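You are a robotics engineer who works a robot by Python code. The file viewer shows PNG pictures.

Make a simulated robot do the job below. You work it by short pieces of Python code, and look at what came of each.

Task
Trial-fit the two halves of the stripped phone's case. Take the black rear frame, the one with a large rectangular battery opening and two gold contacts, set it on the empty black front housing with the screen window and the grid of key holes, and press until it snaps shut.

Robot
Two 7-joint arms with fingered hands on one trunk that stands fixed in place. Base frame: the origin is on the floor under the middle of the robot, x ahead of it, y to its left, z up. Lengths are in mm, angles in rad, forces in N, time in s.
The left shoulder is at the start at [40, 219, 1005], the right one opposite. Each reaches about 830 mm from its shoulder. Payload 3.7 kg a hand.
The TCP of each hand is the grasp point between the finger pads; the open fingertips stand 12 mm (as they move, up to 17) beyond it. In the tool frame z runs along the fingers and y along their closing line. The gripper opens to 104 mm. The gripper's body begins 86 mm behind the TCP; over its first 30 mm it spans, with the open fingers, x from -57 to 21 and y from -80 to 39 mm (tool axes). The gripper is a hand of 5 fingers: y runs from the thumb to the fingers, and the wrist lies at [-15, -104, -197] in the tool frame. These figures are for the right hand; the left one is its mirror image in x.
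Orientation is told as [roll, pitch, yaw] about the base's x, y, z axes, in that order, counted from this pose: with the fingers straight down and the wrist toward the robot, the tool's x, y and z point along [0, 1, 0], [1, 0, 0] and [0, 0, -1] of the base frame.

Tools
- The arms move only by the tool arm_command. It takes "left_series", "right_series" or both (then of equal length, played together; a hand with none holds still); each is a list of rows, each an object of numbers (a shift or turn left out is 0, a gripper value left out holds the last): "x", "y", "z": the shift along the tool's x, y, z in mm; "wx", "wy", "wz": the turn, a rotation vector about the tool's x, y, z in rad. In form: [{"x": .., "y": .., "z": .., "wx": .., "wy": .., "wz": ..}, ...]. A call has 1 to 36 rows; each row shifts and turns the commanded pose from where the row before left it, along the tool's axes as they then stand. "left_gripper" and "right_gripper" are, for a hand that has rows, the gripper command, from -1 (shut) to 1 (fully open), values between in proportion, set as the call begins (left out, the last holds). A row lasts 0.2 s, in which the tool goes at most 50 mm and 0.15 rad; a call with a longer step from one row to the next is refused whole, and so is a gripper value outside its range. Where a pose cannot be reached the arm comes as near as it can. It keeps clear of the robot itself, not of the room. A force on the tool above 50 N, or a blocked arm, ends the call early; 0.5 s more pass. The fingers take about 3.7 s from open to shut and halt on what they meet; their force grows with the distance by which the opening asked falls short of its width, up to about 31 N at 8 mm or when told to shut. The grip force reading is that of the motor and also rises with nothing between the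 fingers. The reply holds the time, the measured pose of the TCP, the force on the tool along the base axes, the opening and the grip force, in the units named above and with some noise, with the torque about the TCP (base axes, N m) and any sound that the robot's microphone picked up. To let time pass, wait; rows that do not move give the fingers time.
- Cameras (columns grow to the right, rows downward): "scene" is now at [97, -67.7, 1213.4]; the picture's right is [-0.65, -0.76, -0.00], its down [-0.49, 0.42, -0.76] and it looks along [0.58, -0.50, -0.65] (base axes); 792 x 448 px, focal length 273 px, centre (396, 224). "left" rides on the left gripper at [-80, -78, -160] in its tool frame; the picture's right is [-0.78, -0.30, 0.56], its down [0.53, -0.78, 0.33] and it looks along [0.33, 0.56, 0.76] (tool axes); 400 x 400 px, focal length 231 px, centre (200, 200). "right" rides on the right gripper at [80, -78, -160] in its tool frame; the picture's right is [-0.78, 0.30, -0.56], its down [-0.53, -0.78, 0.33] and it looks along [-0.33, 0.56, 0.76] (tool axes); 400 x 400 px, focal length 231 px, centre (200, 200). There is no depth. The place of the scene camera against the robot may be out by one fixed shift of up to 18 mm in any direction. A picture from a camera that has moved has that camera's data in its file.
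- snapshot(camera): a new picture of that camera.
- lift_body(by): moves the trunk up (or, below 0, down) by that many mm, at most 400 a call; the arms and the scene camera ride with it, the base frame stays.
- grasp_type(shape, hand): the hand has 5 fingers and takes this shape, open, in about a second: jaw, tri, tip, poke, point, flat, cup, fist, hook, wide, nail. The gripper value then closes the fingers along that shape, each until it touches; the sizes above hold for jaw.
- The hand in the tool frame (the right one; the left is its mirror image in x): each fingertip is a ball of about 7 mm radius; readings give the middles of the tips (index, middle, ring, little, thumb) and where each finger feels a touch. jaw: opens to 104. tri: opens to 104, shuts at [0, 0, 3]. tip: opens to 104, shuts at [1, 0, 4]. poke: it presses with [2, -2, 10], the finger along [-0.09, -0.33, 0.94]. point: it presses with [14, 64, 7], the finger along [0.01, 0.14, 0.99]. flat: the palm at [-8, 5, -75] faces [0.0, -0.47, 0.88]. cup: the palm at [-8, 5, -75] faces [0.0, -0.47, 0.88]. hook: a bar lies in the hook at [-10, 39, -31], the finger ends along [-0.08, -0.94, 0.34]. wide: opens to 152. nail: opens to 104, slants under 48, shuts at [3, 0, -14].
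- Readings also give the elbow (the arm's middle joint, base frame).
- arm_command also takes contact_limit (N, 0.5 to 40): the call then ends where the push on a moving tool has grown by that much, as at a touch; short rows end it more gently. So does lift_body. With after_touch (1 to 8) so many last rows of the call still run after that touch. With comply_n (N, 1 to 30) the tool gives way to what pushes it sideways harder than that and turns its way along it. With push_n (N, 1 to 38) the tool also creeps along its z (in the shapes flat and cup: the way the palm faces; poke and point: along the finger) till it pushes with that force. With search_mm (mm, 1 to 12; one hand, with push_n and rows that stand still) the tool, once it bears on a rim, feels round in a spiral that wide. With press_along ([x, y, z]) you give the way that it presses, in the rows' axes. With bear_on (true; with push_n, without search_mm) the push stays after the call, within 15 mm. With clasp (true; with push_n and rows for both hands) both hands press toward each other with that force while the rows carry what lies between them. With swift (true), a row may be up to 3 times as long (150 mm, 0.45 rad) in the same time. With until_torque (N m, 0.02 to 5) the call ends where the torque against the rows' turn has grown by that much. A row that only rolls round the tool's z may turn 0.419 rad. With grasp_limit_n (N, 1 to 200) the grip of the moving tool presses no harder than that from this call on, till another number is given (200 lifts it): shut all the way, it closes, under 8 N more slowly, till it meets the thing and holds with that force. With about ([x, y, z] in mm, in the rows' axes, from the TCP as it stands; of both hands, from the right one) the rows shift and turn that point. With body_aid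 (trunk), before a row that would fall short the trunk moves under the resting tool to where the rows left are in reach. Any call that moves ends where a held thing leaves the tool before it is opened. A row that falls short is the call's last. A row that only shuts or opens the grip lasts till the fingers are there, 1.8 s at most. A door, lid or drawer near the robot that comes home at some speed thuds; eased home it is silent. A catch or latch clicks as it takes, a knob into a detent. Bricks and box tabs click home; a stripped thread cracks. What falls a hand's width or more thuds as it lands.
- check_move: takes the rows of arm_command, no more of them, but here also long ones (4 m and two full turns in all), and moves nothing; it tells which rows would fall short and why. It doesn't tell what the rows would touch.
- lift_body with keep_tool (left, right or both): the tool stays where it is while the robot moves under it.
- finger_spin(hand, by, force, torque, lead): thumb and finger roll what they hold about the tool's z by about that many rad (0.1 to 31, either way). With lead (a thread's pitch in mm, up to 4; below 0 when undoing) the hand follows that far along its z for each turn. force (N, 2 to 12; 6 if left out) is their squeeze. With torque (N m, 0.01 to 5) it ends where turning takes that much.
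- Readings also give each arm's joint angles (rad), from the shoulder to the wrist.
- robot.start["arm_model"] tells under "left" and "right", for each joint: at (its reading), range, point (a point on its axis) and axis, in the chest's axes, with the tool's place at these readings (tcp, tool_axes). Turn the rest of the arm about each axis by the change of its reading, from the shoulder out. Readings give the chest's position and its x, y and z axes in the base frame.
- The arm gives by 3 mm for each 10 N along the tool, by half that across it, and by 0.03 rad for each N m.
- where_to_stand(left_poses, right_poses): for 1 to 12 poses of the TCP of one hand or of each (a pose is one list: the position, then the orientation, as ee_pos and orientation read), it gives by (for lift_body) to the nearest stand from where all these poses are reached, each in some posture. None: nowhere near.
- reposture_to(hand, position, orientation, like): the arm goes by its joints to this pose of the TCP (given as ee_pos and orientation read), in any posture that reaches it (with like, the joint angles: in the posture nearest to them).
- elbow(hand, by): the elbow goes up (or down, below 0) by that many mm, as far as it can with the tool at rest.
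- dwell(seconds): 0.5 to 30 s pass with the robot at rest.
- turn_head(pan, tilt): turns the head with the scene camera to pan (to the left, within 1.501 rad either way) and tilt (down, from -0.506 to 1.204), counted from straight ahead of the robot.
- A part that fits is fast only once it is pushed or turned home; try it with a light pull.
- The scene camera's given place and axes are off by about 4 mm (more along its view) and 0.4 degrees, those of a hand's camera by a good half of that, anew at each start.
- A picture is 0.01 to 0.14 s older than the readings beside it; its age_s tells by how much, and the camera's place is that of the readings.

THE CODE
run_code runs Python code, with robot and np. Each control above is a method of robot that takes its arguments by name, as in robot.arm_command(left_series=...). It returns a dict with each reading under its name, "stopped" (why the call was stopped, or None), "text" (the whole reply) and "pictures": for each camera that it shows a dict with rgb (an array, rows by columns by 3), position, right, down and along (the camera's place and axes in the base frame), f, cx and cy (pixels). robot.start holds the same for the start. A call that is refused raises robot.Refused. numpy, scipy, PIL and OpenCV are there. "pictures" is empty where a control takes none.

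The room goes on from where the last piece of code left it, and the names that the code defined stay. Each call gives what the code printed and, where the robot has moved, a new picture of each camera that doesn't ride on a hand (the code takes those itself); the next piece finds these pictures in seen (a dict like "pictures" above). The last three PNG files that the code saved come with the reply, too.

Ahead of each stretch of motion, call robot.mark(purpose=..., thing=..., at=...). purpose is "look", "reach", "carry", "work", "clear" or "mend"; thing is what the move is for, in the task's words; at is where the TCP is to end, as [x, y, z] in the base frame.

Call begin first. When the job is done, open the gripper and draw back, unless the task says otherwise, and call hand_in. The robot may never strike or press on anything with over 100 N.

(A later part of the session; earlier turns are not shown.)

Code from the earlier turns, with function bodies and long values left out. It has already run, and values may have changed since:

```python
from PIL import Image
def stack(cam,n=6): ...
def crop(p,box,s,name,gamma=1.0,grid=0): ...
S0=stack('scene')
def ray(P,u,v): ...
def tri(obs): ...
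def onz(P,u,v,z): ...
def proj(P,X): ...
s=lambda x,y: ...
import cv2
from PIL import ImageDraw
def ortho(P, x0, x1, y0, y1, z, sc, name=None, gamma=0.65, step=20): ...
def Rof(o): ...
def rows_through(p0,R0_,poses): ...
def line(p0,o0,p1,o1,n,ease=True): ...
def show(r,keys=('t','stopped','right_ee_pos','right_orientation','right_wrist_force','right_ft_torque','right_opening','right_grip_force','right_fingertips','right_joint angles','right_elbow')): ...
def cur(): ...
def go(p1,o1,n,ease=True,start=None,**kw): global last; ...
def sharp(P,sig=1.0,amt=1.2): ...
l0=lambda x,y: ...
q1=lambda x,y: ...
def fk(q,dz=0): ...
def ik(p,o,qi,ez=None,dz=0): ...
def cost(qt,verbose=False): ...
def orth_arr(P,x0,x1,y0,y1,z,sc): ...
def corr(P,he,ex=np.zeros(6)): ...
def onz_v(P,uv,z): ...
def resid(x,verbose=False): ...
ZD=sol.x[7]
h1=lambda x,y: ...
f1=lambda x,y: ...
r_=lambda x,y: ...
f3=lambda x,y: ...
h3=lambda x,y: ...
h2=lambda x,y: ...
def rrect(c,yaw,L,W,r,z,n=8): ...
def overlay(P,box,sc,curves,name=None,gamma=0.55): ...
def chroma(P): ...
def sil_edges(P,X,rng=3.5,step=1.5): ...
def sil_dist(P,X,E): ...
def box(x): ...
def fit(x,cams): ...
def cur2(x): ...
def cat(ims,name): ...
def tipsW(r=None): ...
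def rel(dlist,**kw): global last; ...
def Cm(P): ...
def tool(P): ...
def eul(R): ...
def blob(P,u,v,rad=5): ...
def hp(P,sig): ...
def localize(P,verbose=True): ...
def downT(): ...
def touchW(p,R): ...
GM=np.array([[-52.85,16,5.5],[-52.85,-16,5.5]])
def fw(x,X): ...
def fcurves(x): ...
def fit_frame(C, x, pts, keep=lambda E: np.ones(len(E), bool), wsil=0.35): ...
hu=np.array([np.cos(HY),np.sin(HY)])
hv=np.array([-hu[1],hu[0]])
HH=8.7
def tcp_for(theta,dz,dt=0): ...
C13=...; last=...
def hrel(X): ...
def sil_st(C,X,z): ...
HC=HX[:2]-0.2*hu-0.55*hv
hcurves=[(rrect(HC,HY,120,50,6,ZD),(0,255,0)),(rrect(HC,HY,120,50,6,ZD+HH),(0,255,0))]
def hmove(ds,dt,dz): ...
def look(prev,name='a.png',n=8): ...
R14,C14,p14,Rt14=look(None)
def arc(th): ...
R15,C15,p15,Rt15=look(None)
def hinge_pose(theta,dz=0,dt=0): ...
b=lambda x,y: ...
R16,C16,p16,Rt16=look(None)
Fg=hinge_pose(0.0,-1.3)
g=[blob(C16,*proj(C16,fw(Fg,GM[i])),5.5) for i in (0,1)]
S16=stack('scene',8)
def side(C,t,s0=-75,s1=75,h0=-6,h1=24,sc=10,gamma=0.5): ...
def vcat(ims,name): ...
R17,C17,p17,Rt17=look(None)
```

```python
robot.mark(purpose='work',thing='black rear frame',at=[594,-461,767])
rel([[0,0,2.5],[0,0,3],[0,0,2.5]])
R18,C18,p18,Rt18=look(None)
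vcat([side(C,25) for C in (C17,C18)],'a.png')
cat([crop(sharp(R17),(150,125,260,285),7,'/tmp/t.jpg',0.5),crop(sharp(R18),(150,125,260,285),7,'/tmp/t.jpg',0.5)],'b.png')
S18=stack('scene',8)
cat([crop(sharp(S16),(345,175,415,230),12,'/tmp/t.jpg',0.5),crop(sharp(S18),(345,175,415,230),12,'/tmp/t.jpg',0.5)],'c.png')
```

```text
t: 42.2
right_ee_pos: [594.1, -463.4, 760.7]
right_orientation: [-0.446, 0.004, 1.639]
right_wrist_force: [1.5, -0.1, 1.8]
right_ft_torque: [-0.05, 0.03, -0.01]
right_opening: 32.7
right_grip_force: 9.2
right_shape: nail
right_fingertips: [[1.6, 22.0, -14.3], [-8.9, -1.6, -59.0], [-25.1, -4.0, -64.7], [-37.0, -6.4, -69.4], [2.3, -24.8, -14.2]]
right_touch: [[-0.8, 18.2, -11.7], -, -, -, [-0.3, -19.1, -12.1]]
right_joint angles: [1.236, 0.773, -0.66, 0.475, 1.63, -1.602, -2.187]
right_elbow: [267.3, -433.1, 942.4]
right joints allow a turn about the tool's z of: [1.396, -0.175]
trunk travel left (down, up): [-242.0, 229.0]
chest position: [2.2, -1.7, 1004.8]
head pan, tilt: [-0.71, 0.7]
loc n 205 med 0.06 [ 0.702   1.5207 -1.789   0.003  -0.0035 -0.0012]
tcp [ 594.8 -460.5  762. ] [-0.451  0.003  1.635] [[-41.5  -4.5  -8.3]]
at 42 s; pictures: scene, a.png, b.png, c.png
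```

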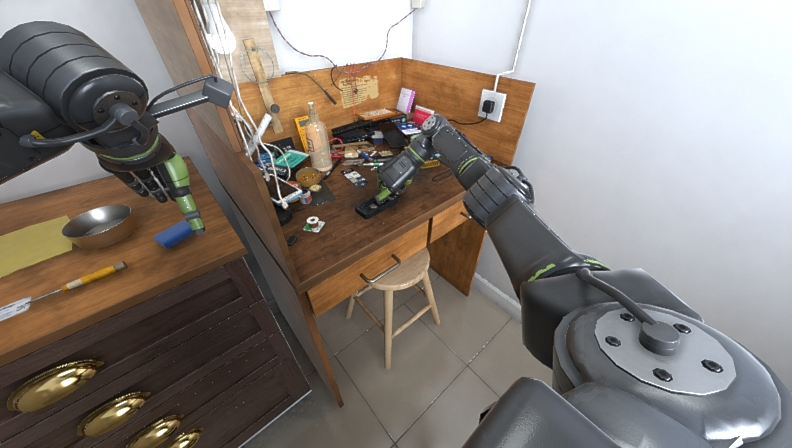

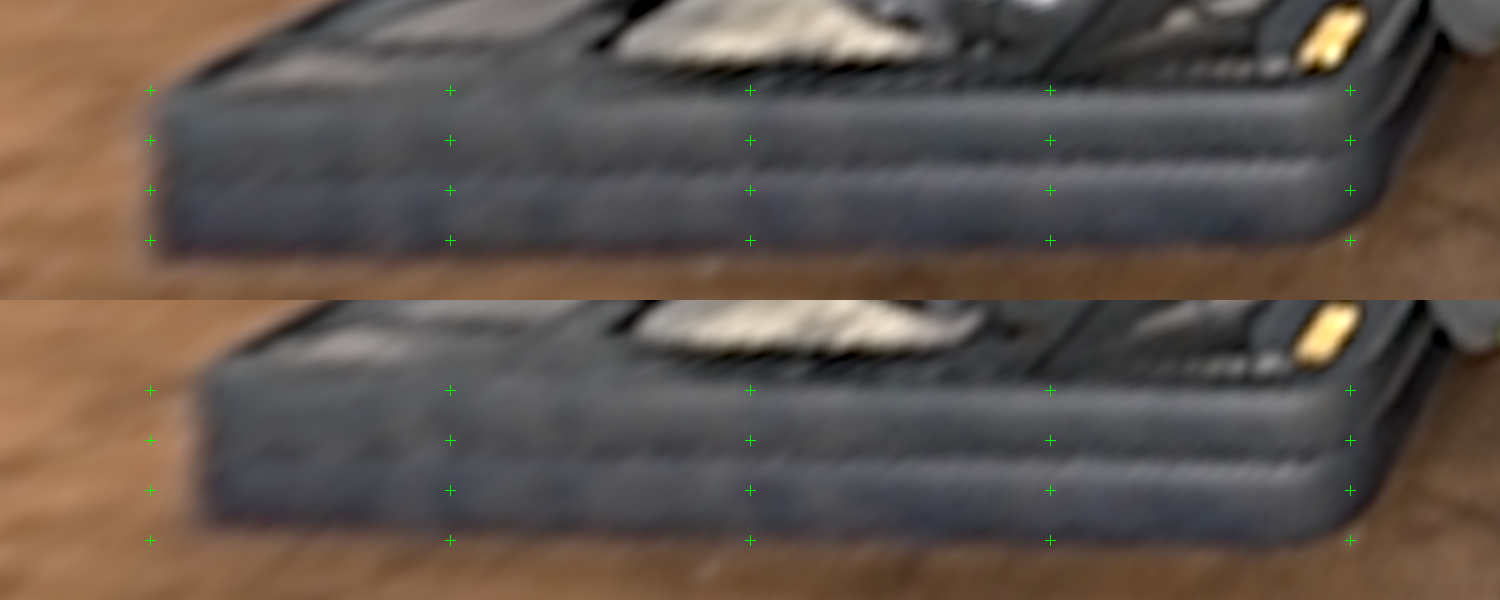

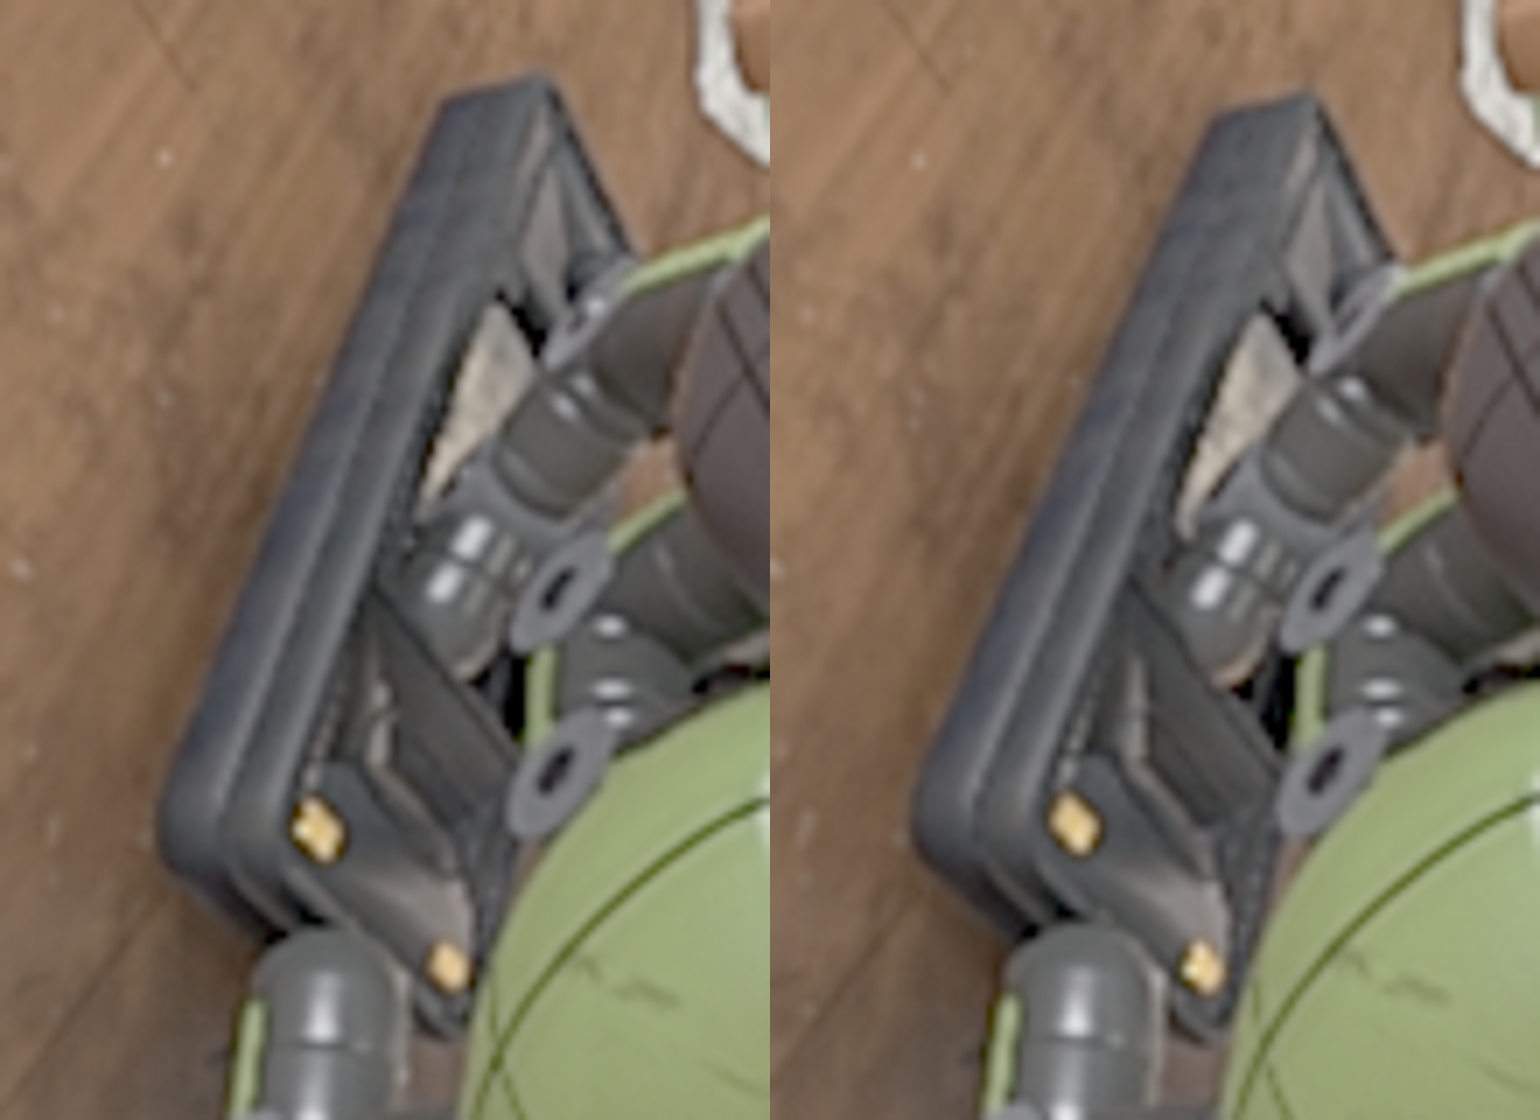

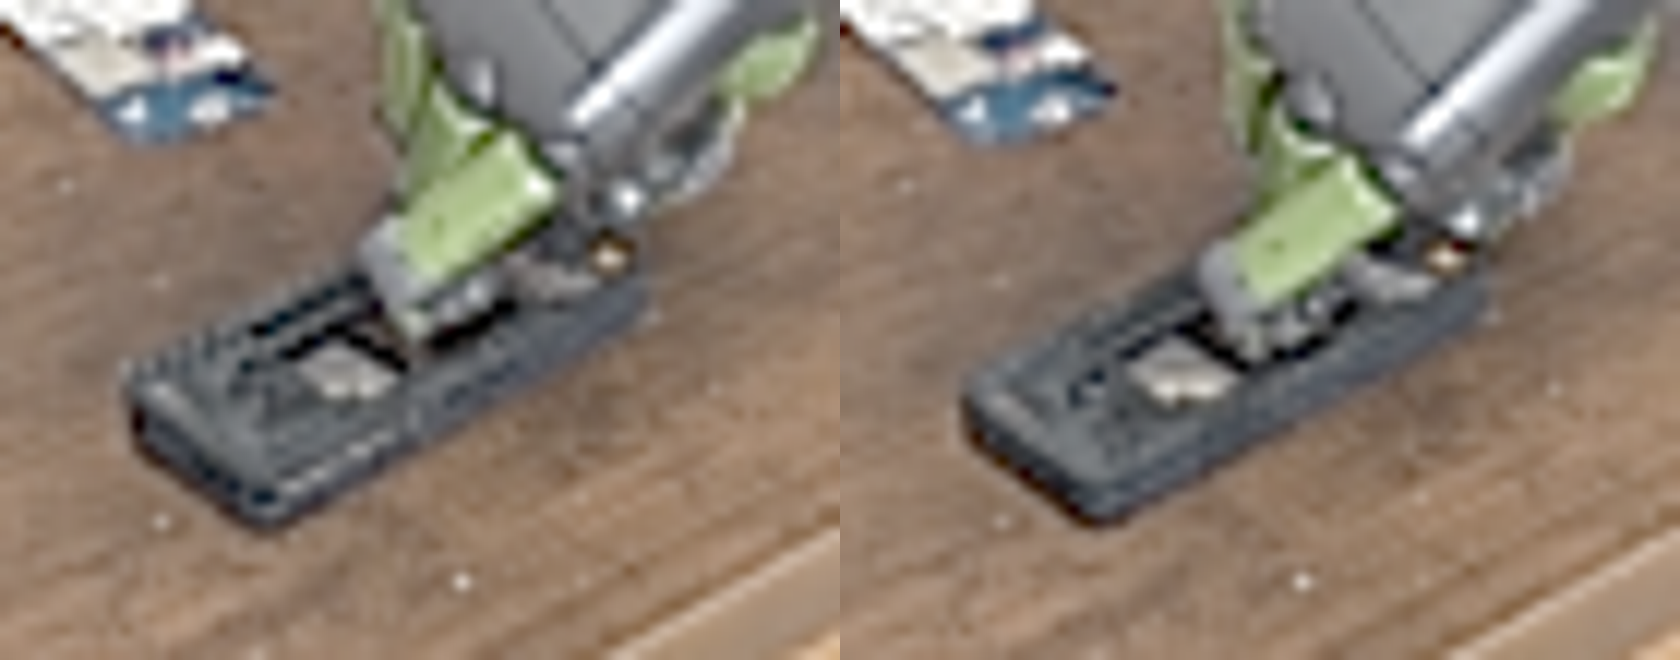

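```python
rel([[0,0,3.5],[0,0,3.5]])
R19,C19,p19,Rt19=look(None)
vcat([side(C,25,h1=30) for C in (C18,C19)],'a.png')
cat([crop(sharp(R18),(150,125,260,285),7,'/tmp/t.jpg',0.5),crop(sharp(R19),(150,125,260,285),7,'/tmp/t.jpg',0.5)],'b.png')
S19=stack('scene',8)
cat([crop(sharp(S18),(345,175,415,230),12,'/tmp/t.jpg',0.5),crop(sharp(S19),(345,175,415,230),12,'/tmp/t.jpg',0.5)],'c.png')
```

```text
t: 43.0
right_ee_pos: [593.5, -463.3, 768.4]
right_orientation: [-0.446, 0.004, 1.639]
right_wrist_force: [0.0, -0.2, -0.3]
right_ft_torque: [-0.04, -0.02, 0.03]
right_opening: 32.3
right_grip_force: 3.8
right_shape: nail
right_fingertips: [[2.1, 23.7, -14.5], [-8.7, -2.8, -56.3], [-24.6, -4.8, -63.2], [-35.9, -7.2, -69.2], [2.3, -24.8, -14.2]]
right_touch: [[2.2, 17.6, -14.0], -, -, -, [1.5, -19.1, -12.4]]
right_joint angles: [1.239, 0.78, -0.656, 0.492, 1.628, -1.611, -2.169]
right_elbow: [266.0, -435.3, 943.0]
right joints allow a turn about the tool's z of: [1.396, -0.175]
trunk travel left (down, up): [-242.0, 229.0]
chest position: [2.3, -1.9, 1004.9]
head pan, tilt: [-0.71, 0.7]
loc n 206 med 0.06 [-0.2165  2.276  -0.3808  0.0025 -0.0034 -0.0014]
tcp [ 594.4 -460.7  768.5] [-0.451  0.002  1.635] [[-41.7  -4.   -1.8]]
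at 43 s; pictures: scene, a.png, b.png, c.png
```

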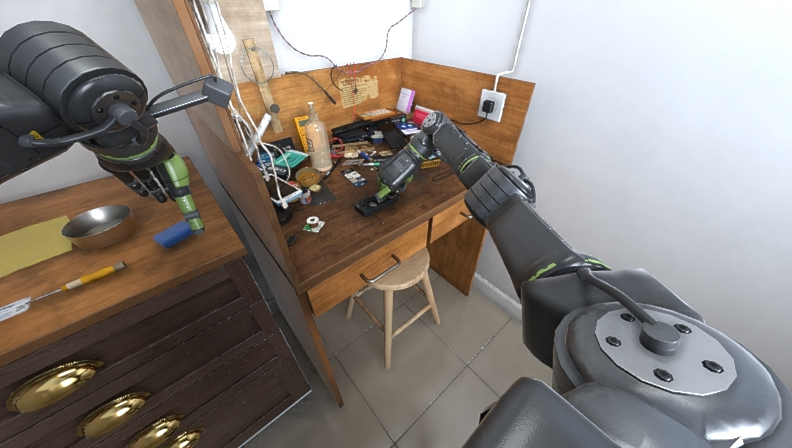

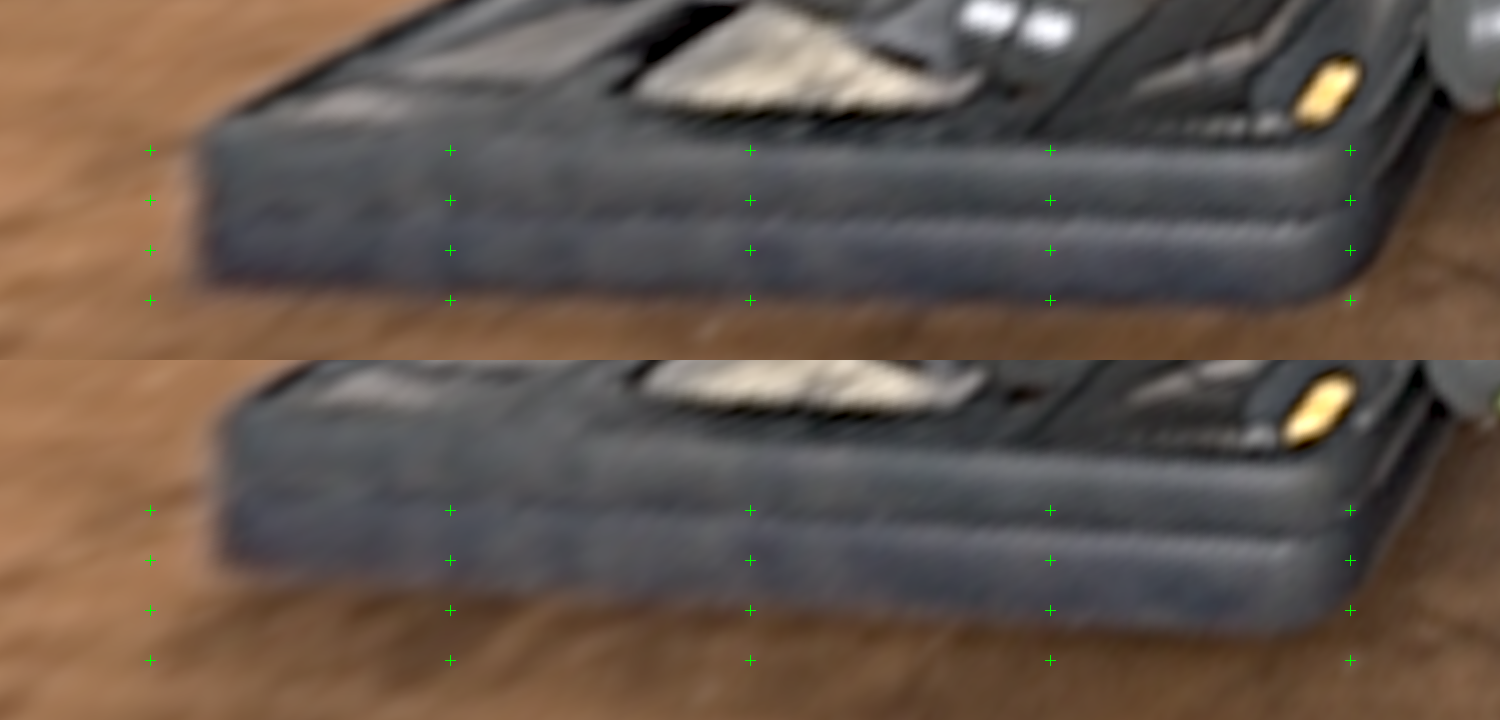

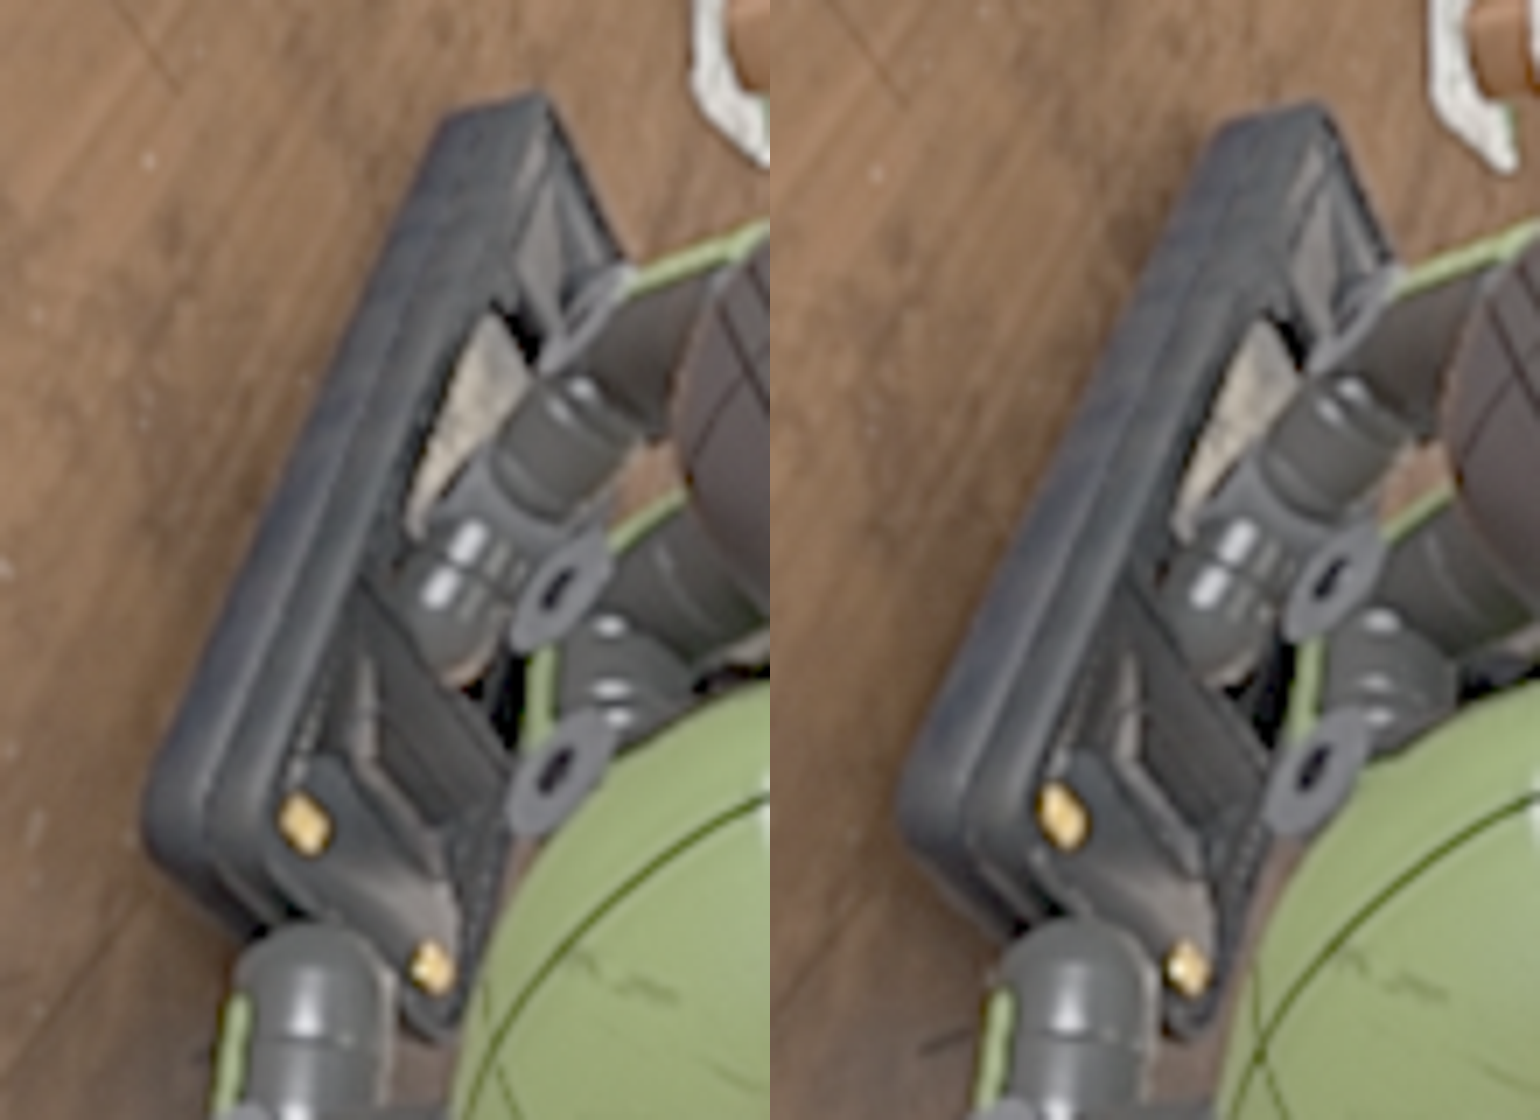

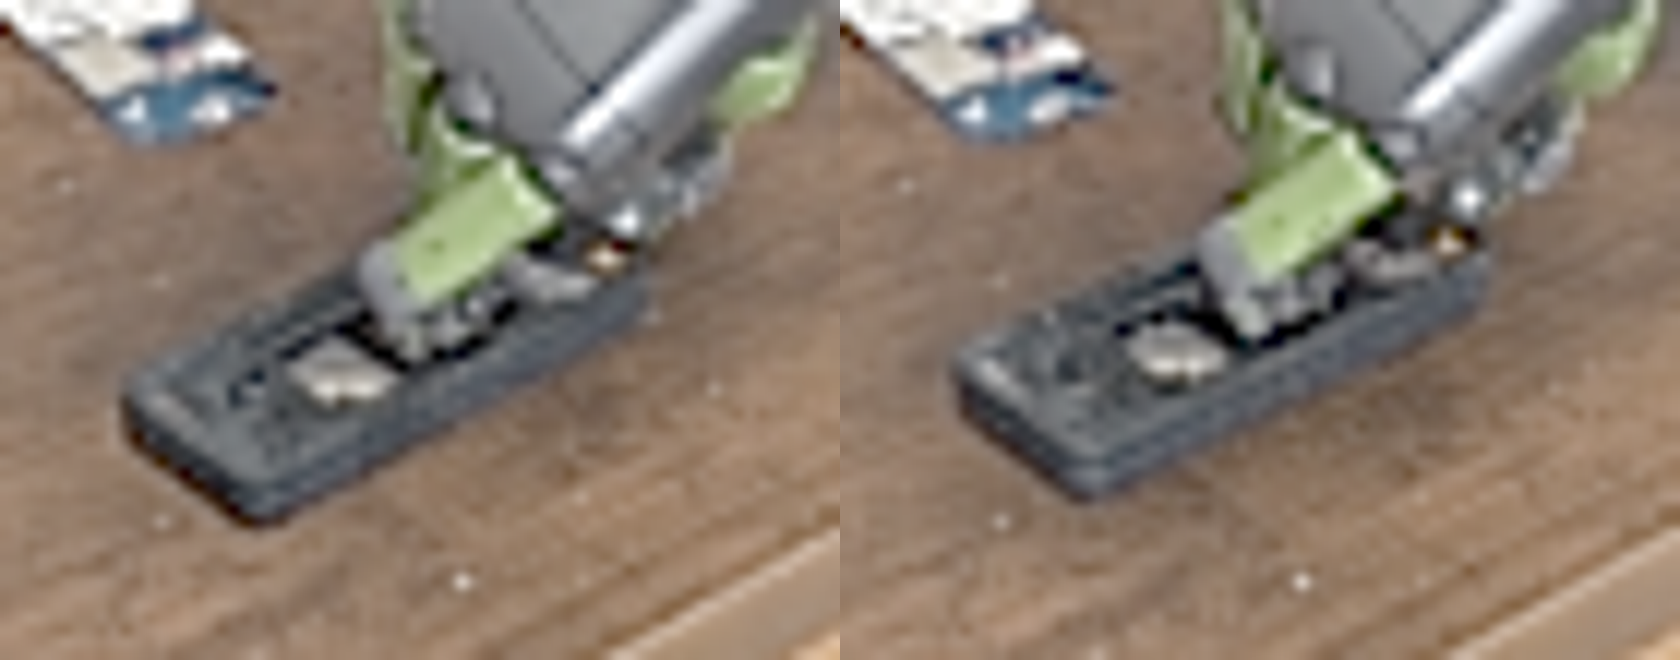

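```python
robot.mark(purpose='carry',thing='black rear frame on the front housing',at=[594,-461,762])
rel([[0,0,-3],[0,0,-2.2],[0,0,-1.5]])
robot.mark(purpose='clear',thing='black rear frame',at=[594,-461,762])
rel([[0,0,0]],right_gripper=-0.13)
R20,C20,p20,Rt20=look(None)
vcat([side(C,25,h1=30) for C in (C17,C20)],'a.png')
crop(sharp(R20),(140,115,270,320),5,'b.png',0.5)
```

```text
t: 44.0
right_ee_pos: [593.4, -463.1, 763.0]
right_orientation: [-0.448, 0.003, 1.637]
right_wrist_force: [0.5, -0.8, 3.4]
right_ft_torque: [-0.05, 0.04, 0.04]
right_opening: 32.3
right_grip_force: 4.0
right_shape: nail
right_fingertips: [[2.1, 23.7, -14.5], [-8.7, -2.8, -56.3], [-24.6, -4.8, -63.2], [-35.9, -7.2, -69.2], [2.3, -24.8, -14.2]]
right_touch: [[2.2, 18.0, -14.6], -, -, -, [-0.6, -19.1, -12.0]]
right_joint angles: [1.234, 0.773, -0.654, 0.475, 1.627, -1.604, -2.187]
right_elbow: [266.0, -432.3, 941.9]
right joints allow a turn about the tool's z of: [1.396, 0.0]
trunk travel left (down, up): [-242.0, 229.0]
chest position: [2.0, -1.8, 1004.9]
head pan, tilt: [-0.71, 0.7]
t: 45.3
right_ee_pos: [593.2, -463.3, 760.9]
right_orientation: [-0.446, 0.003, 1.639]
right_wrist_force: [-0.6, 0.3, 0.3]
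right_mean force: [-0.07, 0.14, 0.95]
right_ft_torque: [-0.04, -0.01, 0.0]
right_opening: 45.2
right_grip_force: 0.0
right_shape: nail
right_fingertips: [[0.9, 30.4, -13.8], [-9.1, -3.7, -47.8], [-24.5, -7.1, -57.1], [-37.2, -7.1, -64.5], [1.8, -29.6, -15.0]]
right_joint angles: [1.234, 0.773, -0.654, 0.473, 1.627, -1.604, -2.189]
right_elbow: [268.3, -433.0, 942.1]
right joints allow a turn about the tool's z of: [1.396, 0.0]
trunk travel left (down, up): [-242.0, 229.0]
chest position: [2.4, -1.9, 1004.9]
head pan, tilt: [-0.71, 0.7]
loc n 205 med 0.06 [-0.6782  1.9479 -0.7299  0.0028 -0.0032 -0.0017]
tcp [ 594.6 -460.9  761.4] [-0.451  0.002  1.635] [[-41.9  -4.3  -8.9]]
at 45 s; pictures: scene, a.png, b.png
```

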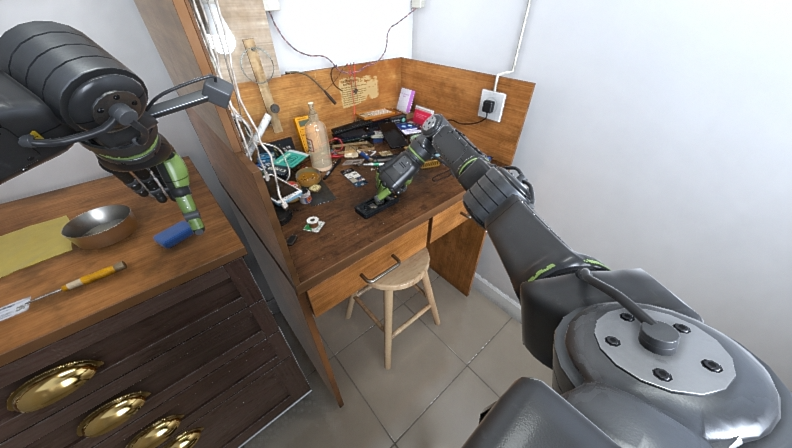

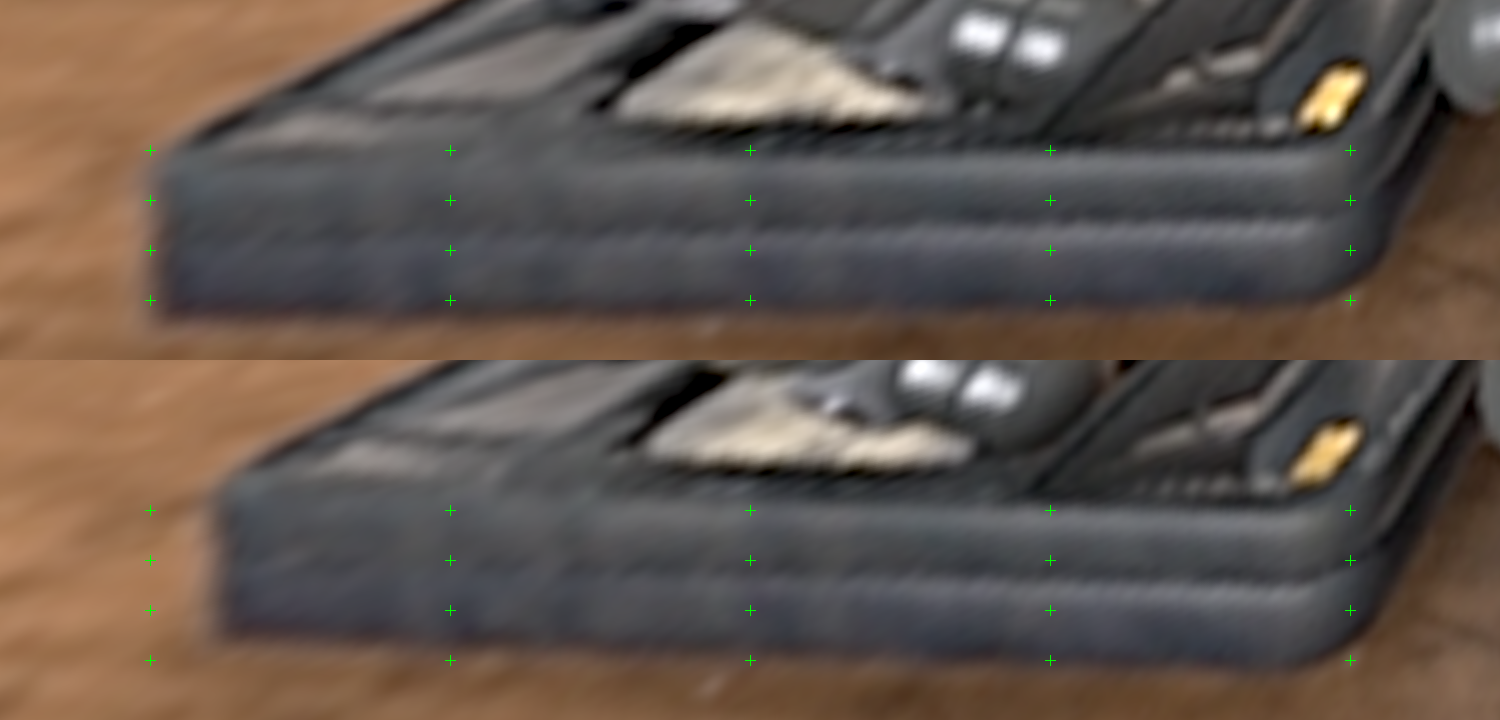

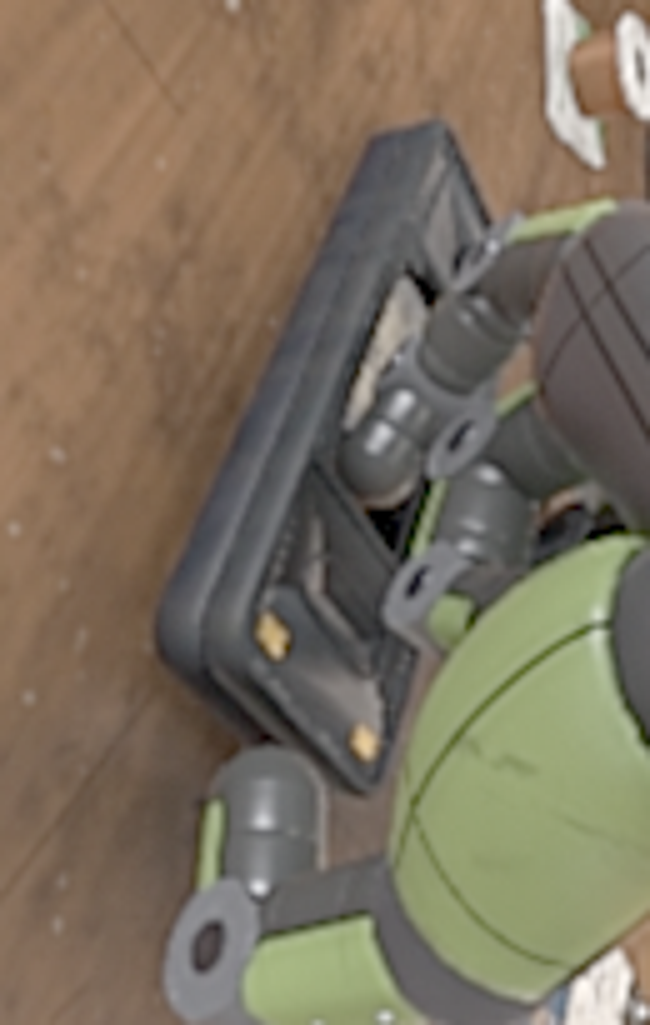

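```python
d1=[[0,0,8],[-1,0,14],[-3,0,16]]; d2=[[-8,0,18],[-14,0,20],[-16,0,20],[-16,0,18],[-10,0,10]]
R=Rof(last['right_orientation'])
txt=robot.check_move(right_series=[dict(zip('xyz',[float(v) for v in R.T@np.array(d,float)])) for d in d1+d2])['text']; print(txt.split('\n')[0])
if txt.startswith('every'):
    robot.mark(purpose='clear',thing='closed phone case',at=[526,-463,885])
    rel(d1); rel(d2,right_gripper=1)
    R21=stack('right',8); S21=stack('scene',8)
    crop(sharp(R21),(0,0,400,400),3,'a.png',0.6)
    cat([crop(sharp(S0),(270,120,450,250),5,'/tmp/t.jpg',0.7),crop(sharp(S21),(270,120,450,250),5,'/tmp/t.jpg',0.7)],'c.png')
```

```text
every row is in reach
t: 46.5
right_ee_pos: [588.5, -462.6, 798.5]
right_orientation: [-0.448, 0.003, 1.637]
right_wrist_force: [-0.3, -0.6, 0.3]
right_ft_torque: [0.01, 0.01, -0.03]
right_opening: 45.2
right_grip_force: 0.1
right_shape: nail
right_fingertips: [[0.9, 30.4, -13.8], [-8.2, -3.2, -47.4], [-24.9, -7.1, -55.0], [-36.4, -7.9, -61.5], [1.8, -29.6, -15.0]]
right_joint angles: [1.257, 0.815, -0.637, 0.579, 1.625, -1.651, -2.091]
right_elbow: [259.1, -442.6, 953.7]
right joints allow a turn about the tool's z of: [1.396, -0.175]
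trunk travel left (down, up): [-242.0, 229.0]
chest position: [2.4, -2.0, 1004.9]
head pan, tilt: [-0.71, 0.7]
t: 47.9
right_ee_pos: [524.8, -463.1, 885.2]
right_orientation: [-0.448, 0.004, 1.637]
right_wrist_force: [0.4, -0.6, -0.2]
right_ft_torque: [0.0, -0.01, -0.01]
right_opening: 100.4
right_grip_force: 0.0
right_shape: nail
right_fingertips: [[-0.5, 56.3, 3.2], [-8.2, -3.2, -47.4], [-24.9, -7.1, -55.0], [-36.4, -7.9, -61.5], [-0.6, -60.6, 2.2]]
right_joint angles: [1.173, 1.052, -0.555, 1.044, 1.775, -1.742, -1.785]
right_elbow: [200.7, -490.8, 958.8]
right joints allow a turn about the tool's z of: [1.396, -1.396]
trunk travel left (down, up): [-242.0, 229.0]
chest position: [1.8, -2.1, 1005.3]
head pan, tilt: [-0.71, 0.7]
at 48 s; pictures: scene, a.png, c.png
```

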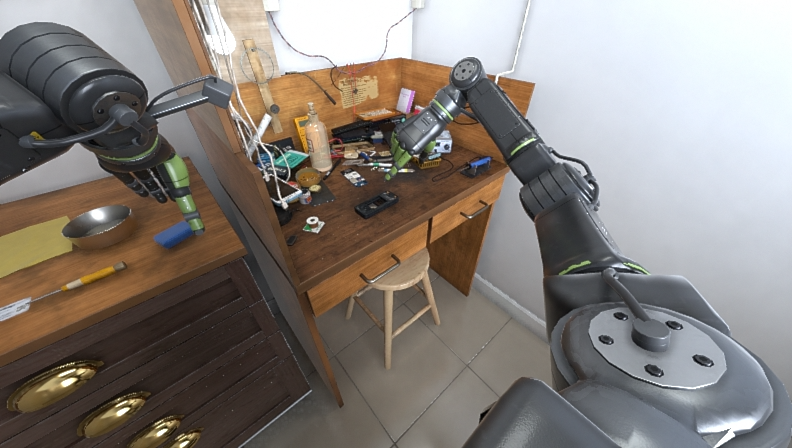

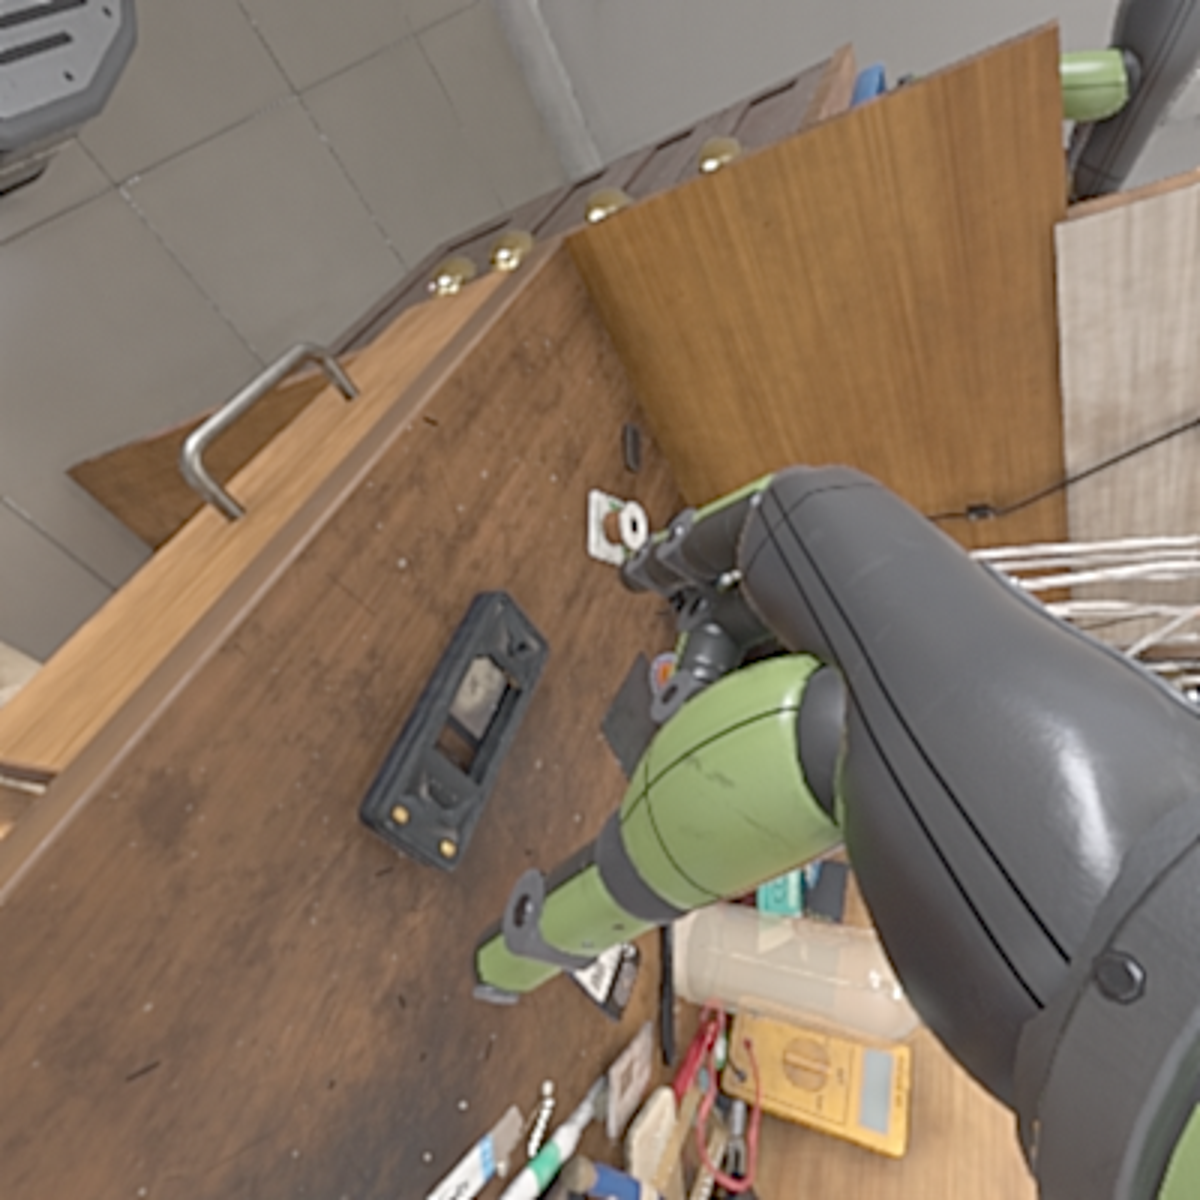

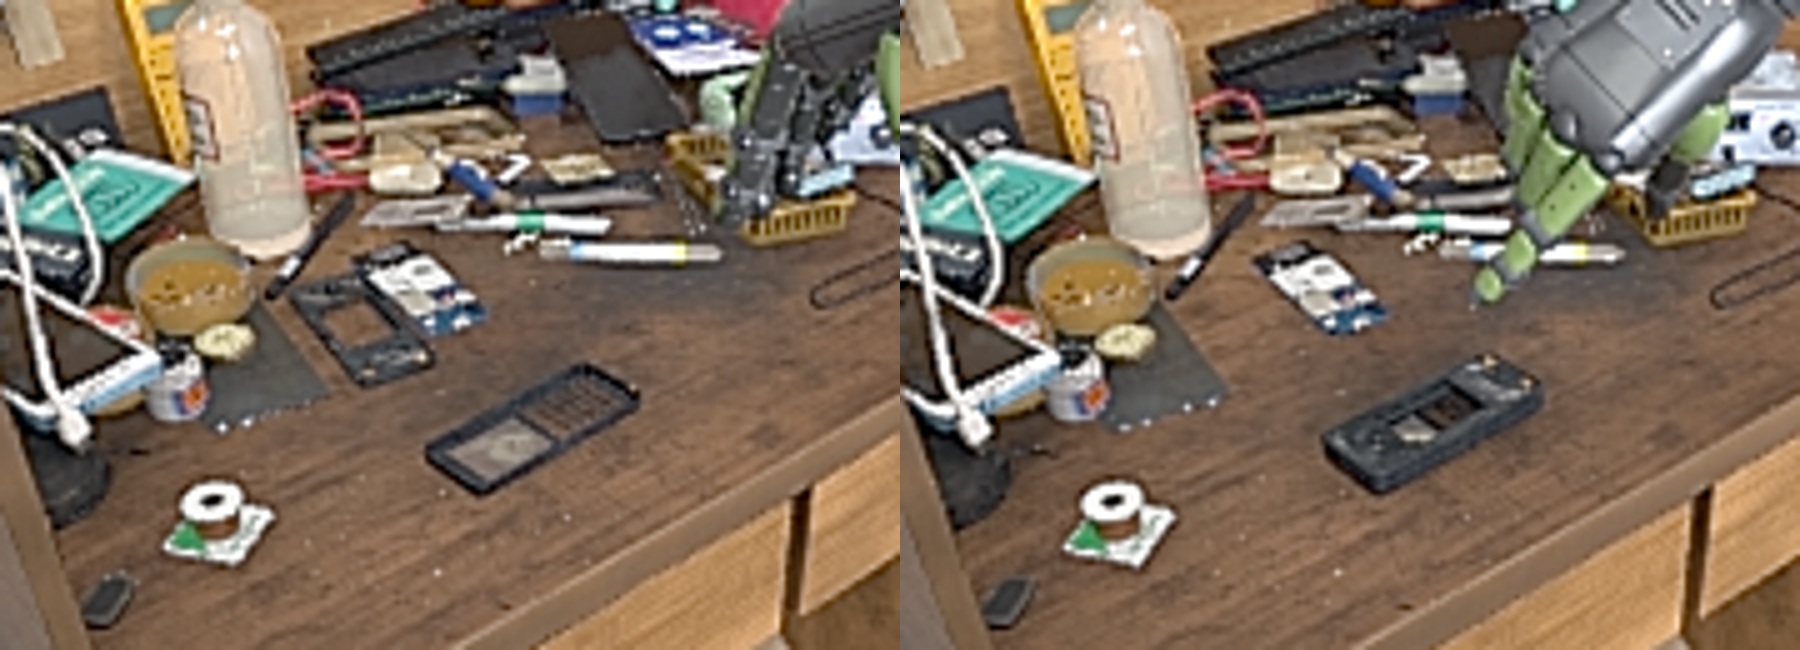

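Request:
hand_in()

```text
Handed in.
```

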